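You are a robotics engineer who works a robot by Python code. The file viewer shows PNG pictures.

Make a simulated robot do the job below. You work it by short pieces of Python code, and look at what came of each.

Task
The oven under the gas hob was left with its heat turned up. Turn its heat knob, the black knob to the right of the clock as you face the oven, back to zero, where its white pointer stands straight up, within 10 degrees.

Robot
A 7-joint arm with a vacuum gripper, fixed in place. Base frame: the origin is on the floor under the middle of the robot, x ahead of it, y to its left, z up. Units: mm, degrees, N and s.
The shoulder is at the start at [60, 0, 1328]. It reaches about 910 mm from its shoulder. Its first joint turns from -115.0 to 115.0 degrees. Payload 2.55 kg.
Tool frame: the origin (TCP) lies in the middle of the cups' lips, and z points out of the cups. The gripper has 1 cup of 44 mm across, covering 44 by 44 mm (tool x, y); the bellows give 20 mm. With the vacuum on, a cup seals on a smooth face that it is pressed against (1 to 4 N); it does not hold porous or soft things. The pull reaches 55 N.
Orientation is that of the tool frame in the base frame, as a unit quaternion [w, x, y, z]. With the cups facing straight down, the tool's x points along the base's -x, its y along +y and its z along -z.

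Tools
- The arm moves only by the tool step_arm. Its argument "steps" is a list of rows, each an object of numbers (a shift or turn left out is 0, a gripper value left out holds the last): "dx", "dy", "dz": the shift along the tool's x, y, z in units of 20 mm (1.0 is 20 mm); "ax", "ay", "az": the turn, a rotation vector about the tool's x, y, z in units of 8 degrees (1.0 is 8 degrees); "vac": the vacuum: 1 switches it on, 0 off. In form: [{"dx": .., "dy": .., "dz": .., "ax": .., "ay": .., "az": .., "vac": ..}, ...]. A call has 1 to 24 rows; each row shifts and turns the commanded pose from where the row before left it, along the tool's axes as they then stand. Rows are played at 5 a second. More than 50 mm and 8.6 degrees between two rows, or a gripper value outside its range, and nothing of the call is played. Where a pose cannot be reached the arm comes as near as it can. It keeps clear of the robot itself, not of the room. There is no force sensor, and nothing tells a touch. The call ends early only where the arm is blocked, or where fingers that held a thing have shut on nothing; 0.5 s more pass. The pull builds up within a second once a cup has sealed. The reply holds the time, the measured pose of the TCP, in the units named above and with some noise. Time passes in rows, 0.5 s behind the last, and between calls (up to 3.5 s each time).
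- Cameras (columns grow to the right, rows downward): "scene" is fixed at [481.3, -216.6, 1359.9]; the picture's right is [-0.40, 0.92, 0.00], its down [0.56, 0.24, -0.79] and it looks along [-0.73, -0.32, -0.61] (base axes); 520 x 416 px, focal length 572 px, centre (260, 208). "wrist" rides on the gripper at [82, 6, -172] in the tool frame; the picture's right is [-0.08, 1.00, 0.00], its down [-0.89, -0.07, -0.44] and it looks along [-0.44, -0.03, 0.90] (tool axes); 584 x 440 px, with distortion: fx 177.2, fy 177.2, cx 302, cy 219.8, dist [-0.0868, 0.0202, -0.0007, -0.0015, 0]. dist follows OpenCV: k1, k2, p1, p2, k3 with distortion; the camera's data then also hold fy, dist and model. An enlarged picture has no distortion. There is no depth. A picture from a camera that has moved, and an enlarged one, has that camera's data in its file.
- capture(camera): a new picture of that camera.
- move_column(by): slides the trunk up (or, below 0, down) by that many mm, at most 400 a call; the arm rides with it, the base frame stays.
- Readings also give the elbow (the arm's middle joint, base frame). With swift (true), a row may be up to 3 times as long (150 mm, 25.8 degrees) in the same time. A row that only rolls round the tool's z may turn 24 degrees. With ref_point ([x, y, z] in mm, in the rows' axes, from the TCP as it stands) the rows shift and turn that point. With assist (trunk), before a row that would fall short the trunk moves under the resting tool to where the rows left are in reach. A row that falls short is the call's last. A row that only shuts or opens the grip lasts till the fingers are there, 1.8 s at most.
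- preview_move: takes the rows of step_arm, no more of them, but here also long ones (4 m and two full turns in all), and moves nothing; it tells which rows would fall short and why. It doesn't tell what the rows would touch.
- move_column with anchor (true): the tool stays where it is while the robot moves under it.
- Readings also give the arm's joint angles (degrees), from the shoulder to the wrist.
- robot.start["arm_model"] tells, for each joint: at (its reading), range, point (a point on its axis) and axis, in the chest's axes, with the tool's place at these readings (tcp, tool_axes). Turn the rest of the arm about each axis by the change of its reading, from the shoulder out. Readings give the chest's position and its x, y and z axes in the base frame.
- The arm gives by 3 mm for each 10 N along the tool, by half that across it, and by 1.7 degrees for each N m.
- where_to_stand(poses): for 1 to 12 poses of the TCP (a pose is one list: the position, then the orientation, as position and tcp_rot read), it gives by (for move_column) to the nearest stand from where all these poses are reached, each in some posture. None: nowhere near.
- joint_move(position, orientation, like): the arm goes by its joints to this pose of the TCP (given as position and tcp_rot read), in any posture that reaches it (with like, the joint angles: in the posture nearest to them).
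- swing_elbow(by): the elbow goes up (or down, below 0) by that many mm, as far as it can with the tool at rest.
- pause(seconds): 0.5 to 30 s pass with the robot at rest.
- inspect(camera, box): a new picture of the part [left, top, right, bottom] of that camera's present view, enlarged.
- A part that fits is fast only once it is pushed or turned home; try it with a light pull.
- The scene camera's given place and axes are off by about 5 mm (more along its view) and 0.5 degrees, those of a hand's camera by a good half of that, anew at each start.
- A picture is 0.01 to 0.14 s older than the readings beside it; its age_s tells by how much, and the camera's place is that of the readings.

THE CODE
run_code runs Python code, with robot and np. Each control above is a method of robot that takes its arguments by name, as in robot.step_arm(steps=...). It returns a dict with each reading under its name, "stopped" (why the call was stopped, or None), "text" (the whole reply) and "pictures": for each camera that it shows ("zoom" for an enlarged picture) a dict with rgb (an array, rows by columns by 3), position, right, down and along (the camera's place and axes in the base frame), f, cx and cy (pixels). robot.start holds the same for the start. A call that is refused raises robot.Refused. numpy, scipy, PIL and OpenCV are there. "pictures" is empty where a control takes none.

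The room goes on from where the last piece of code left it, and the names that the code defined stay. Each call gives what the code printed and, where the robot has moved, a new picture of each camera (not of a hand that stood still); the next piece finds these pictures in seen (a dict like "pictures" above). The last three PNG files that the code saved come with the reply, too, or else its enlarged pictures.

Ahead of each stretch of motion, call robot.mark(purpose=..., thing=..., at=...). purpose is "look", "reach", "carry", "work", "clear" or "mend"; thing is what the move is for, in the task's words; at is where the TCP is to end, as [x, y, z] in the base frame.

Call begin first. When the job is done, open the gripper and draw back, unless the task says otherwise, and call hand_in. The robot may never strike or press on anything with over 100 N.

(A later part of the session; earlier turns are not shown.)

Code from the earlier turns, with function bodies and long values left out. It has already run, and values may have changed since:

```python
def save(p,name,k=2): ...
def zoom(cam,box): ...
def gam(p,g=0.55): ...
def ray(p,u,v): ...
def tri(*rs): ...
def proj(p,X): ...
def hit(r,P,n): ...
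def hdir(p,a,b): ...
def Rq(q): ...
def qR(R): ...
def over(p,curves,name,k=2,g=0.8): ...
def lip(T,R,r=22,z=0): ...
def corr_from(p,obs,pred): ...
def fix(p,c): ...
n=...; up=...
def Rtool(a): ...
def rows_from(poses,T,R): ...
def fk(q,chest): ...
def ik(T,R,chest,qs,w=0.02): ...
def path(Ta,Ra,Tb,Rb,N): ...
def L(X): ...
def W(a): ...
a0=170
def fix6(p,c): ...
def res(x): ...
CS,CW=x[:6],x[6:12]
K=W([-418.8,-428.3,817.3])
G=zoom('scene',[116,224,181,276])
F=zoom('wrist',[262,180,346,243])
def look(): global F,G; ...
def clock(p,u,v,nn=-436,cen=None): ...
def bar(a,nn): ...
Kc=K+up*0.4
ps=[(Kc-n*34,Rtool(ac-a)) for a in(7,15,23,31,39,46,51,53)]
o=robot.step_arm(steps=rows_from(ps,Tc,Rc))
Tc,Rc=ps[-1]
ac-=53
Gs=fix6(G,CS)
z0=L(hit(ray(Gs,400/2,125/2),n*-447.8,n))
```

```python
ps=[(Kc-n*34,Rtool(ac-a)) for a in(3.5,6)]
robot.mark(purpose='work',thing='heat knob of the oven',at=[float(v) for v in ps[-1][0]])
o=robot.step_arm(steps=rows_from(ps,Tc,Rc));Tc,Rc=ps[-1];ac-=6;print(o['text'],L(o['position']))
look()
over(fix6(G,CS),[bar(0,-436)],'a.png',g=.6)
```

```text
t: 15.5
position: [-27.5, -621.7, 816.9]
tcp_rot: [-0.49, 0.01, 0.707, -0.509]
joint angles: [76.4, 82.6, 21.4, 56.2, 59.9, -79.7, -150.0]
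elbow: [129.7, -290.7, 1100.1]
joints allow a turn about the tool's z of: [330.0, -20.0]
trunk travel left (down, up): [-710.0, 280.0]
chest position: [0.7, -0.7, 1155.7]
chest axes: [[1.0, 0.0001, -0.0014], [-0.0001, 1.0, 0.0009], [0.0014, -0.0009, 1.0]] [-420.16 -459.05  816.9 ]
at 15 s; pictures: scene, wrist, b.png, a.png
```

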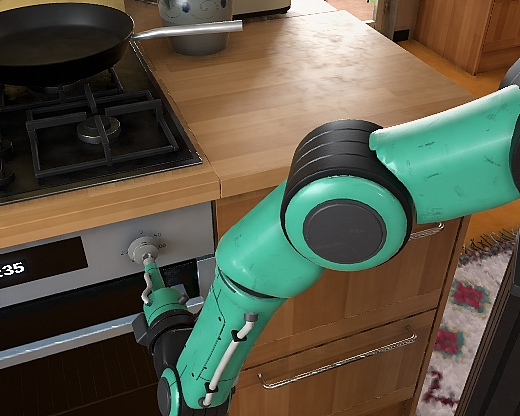

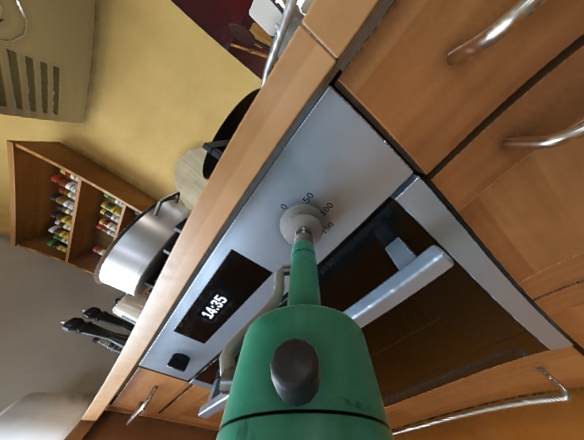

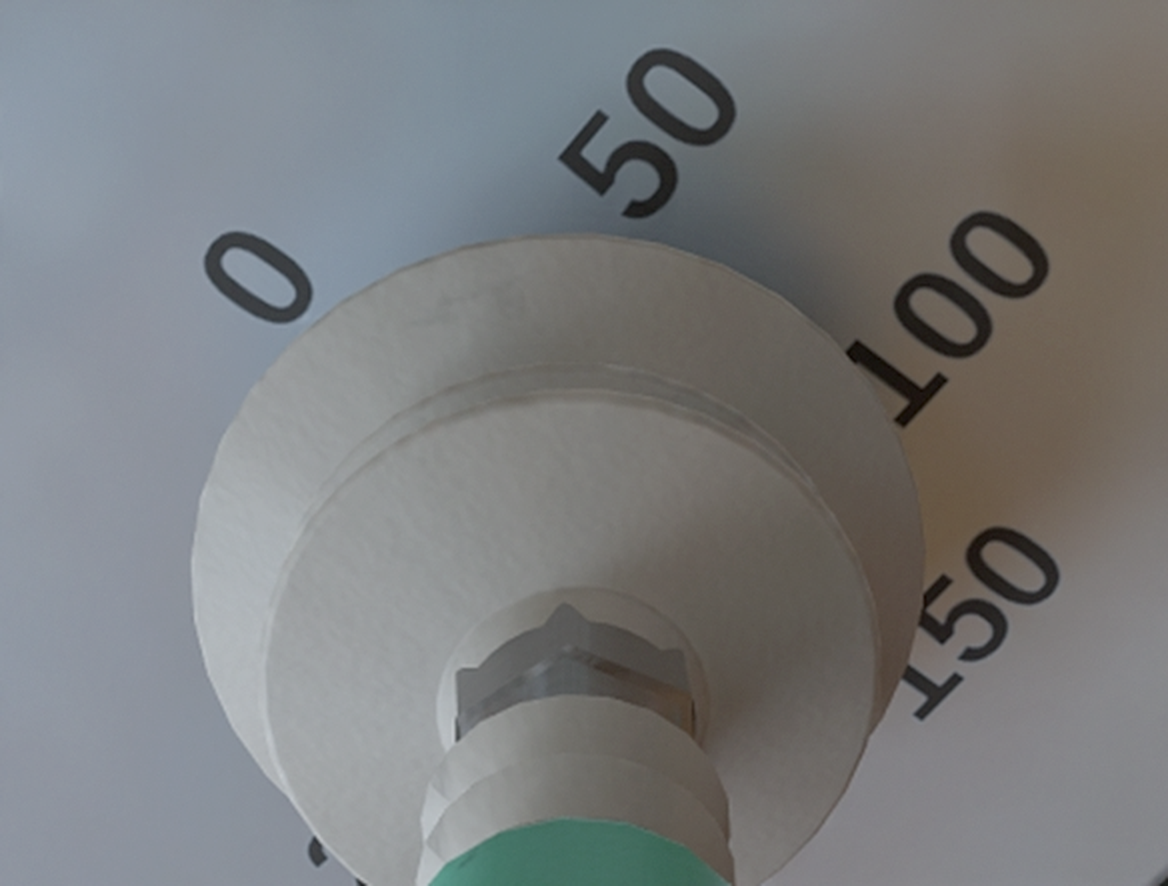

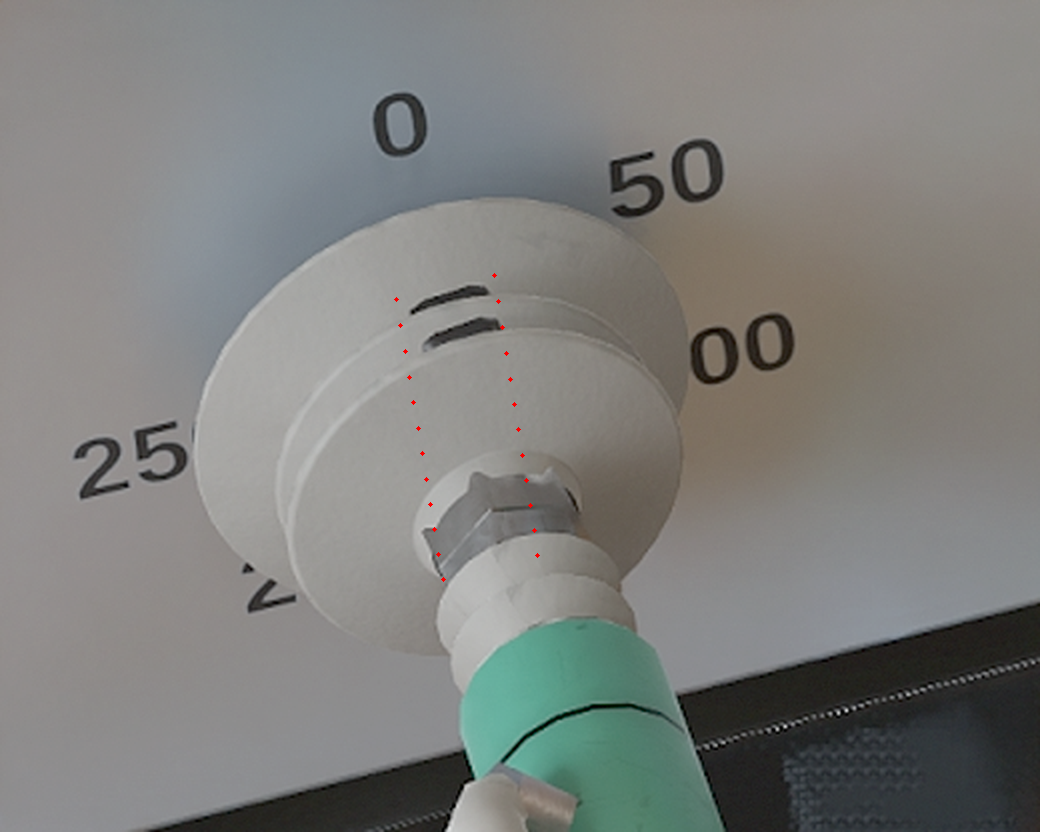

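```python
ps=[(Kc+n*d,Rc) for d in(-34,-30,-22,-12,-2,10,35,70,105,130)]
rows=rows_from(ps,Tc,Rc)
for rw in rows: rw['vac']=0
pv=robot.preview_move(steps=rows)['text'];print(pv)
assert 'every row' in pv
robot.mark(purpose='clear',thing='heat knob of the oven',at=[float(v) for v in ps[-1][0]])
o=robot.step_arm(steps=rows);Tc,Rc=ps[-1];print(o['text'],L(o['position']))
G=zoom('scene',[120,227,172,268]);F=zoom('wrist',[274,158,334,203]);save(gam(G,.6),'a.png');save(gam(F,.7),'b.png')
```

```text
every row is in reach
t: 18.1
position: [83.7, -506.3, 818.3]
tcp_rot: [-0.491, 0.008, 0.707, -0.509]
joint angles: [55.4, 74.6, 28.8, 67.8, 79.4, -88.3, -141.7]
elbow: [228.2, -243.5, 1127.1]
joints allow a turn about the tool's z of: [330.0, -30.0]
trunk travel left (down, up): [-710.0, 280.0]
chest position: [0.6, -0.1, 1155.7]
chest axes: [[1.0, -0.0001, -0.0014], [0.0001, 1.0, 0.0005], [0.0014, -0.0005, 1.0]] [-417.19 -298.82  818.3 ]
at 18 s; pictures: scene, wrist, a.png, b.png
```

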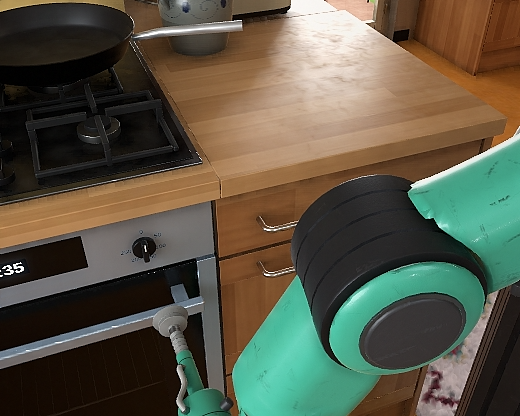

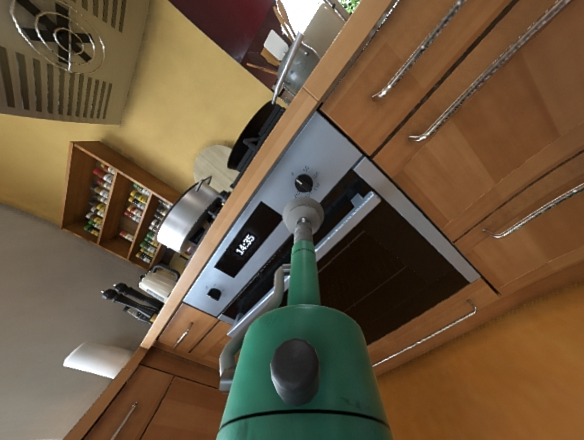

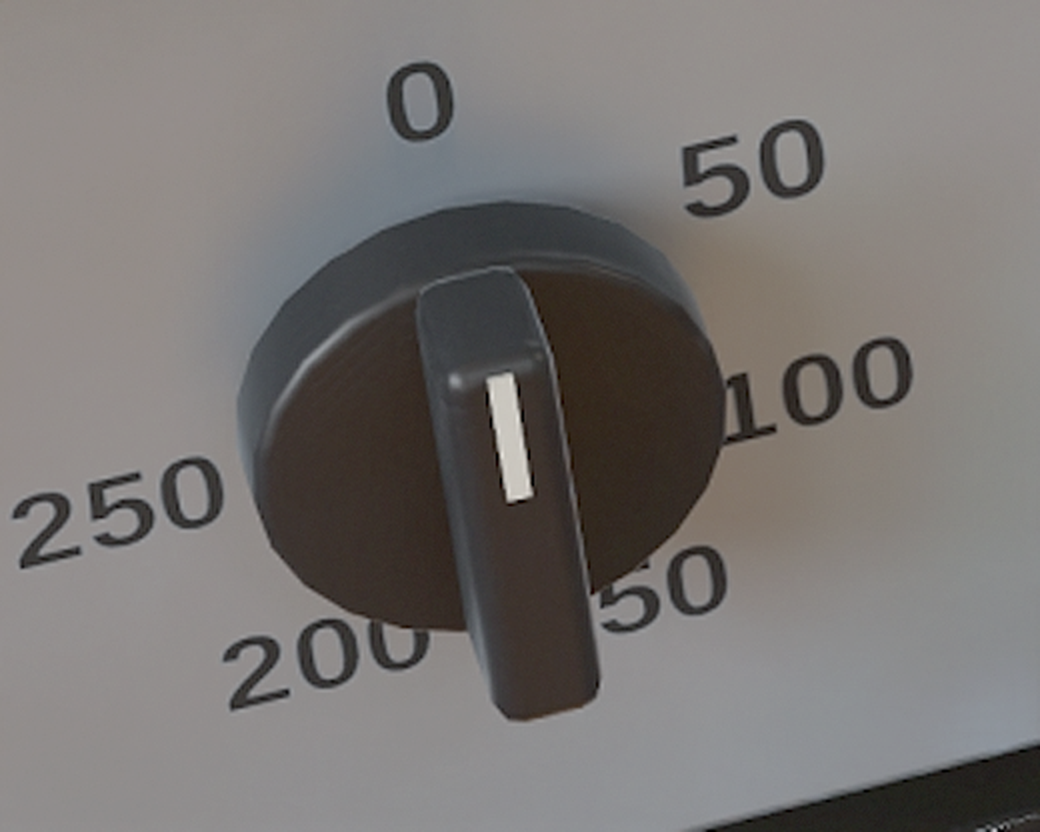

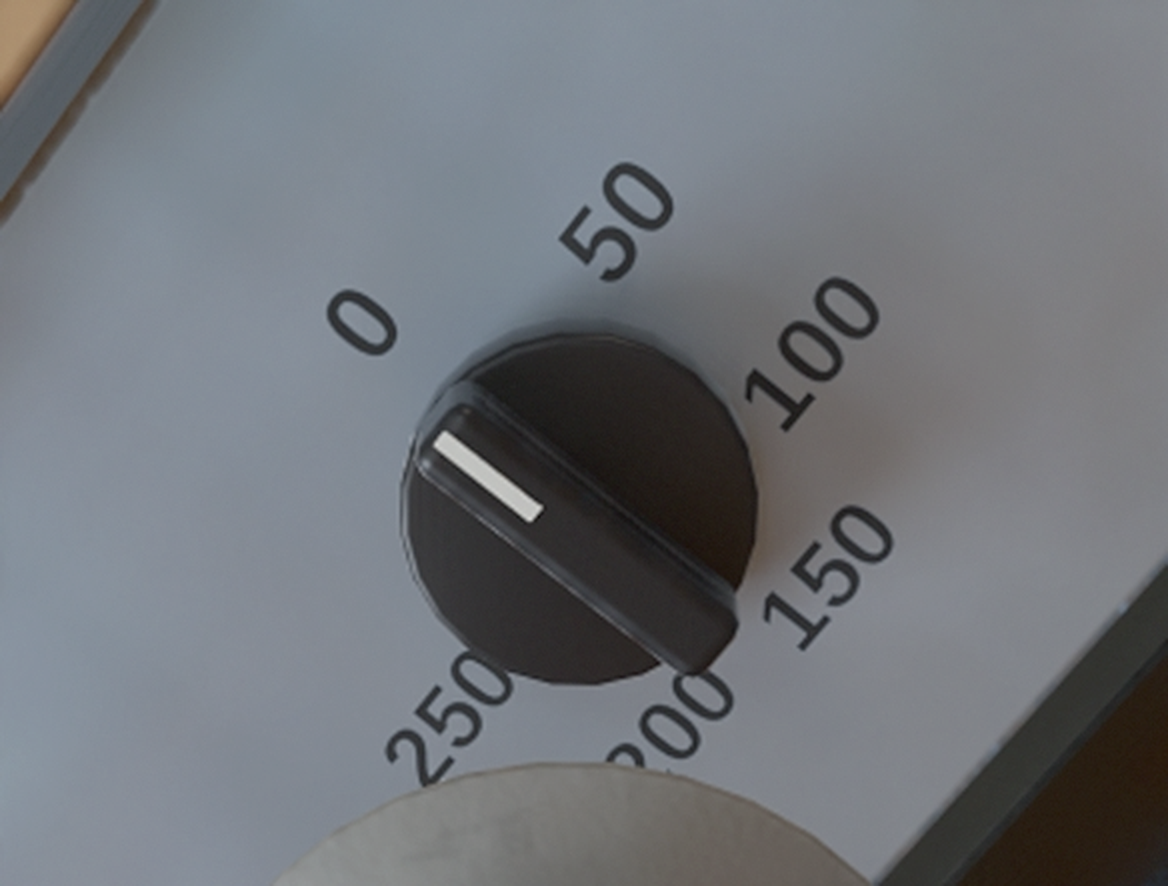

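```python
for p,us in((fix6(G,CS),((520,499),(499,375))),(fix6(F,CW),((537,515),(440,439)))):
    a,b=[L(hit(ray(p,u[0]/2,u[1]/2),K,n)) for u in us];print(np.degrees(np.arctan2(b[0]-a[0],b[2]-a[2])))
save(gam(zoom('wrist',[190,276,238,312]),.7),'a.png')
```

```text
-0.35718363938209163
-0.14891618839877857
at 18 s; pictures: a.png
```

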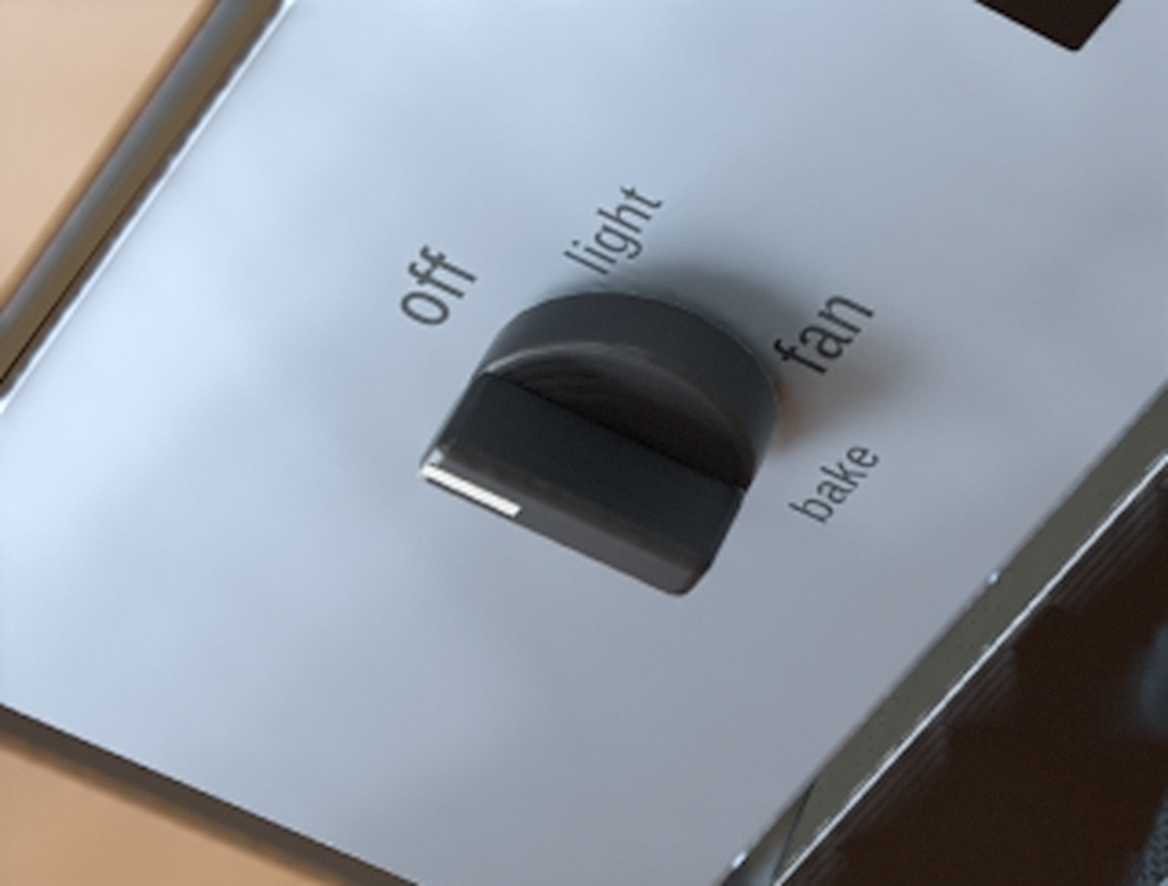

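Request:
hand_in()

```text
Handed in.
```

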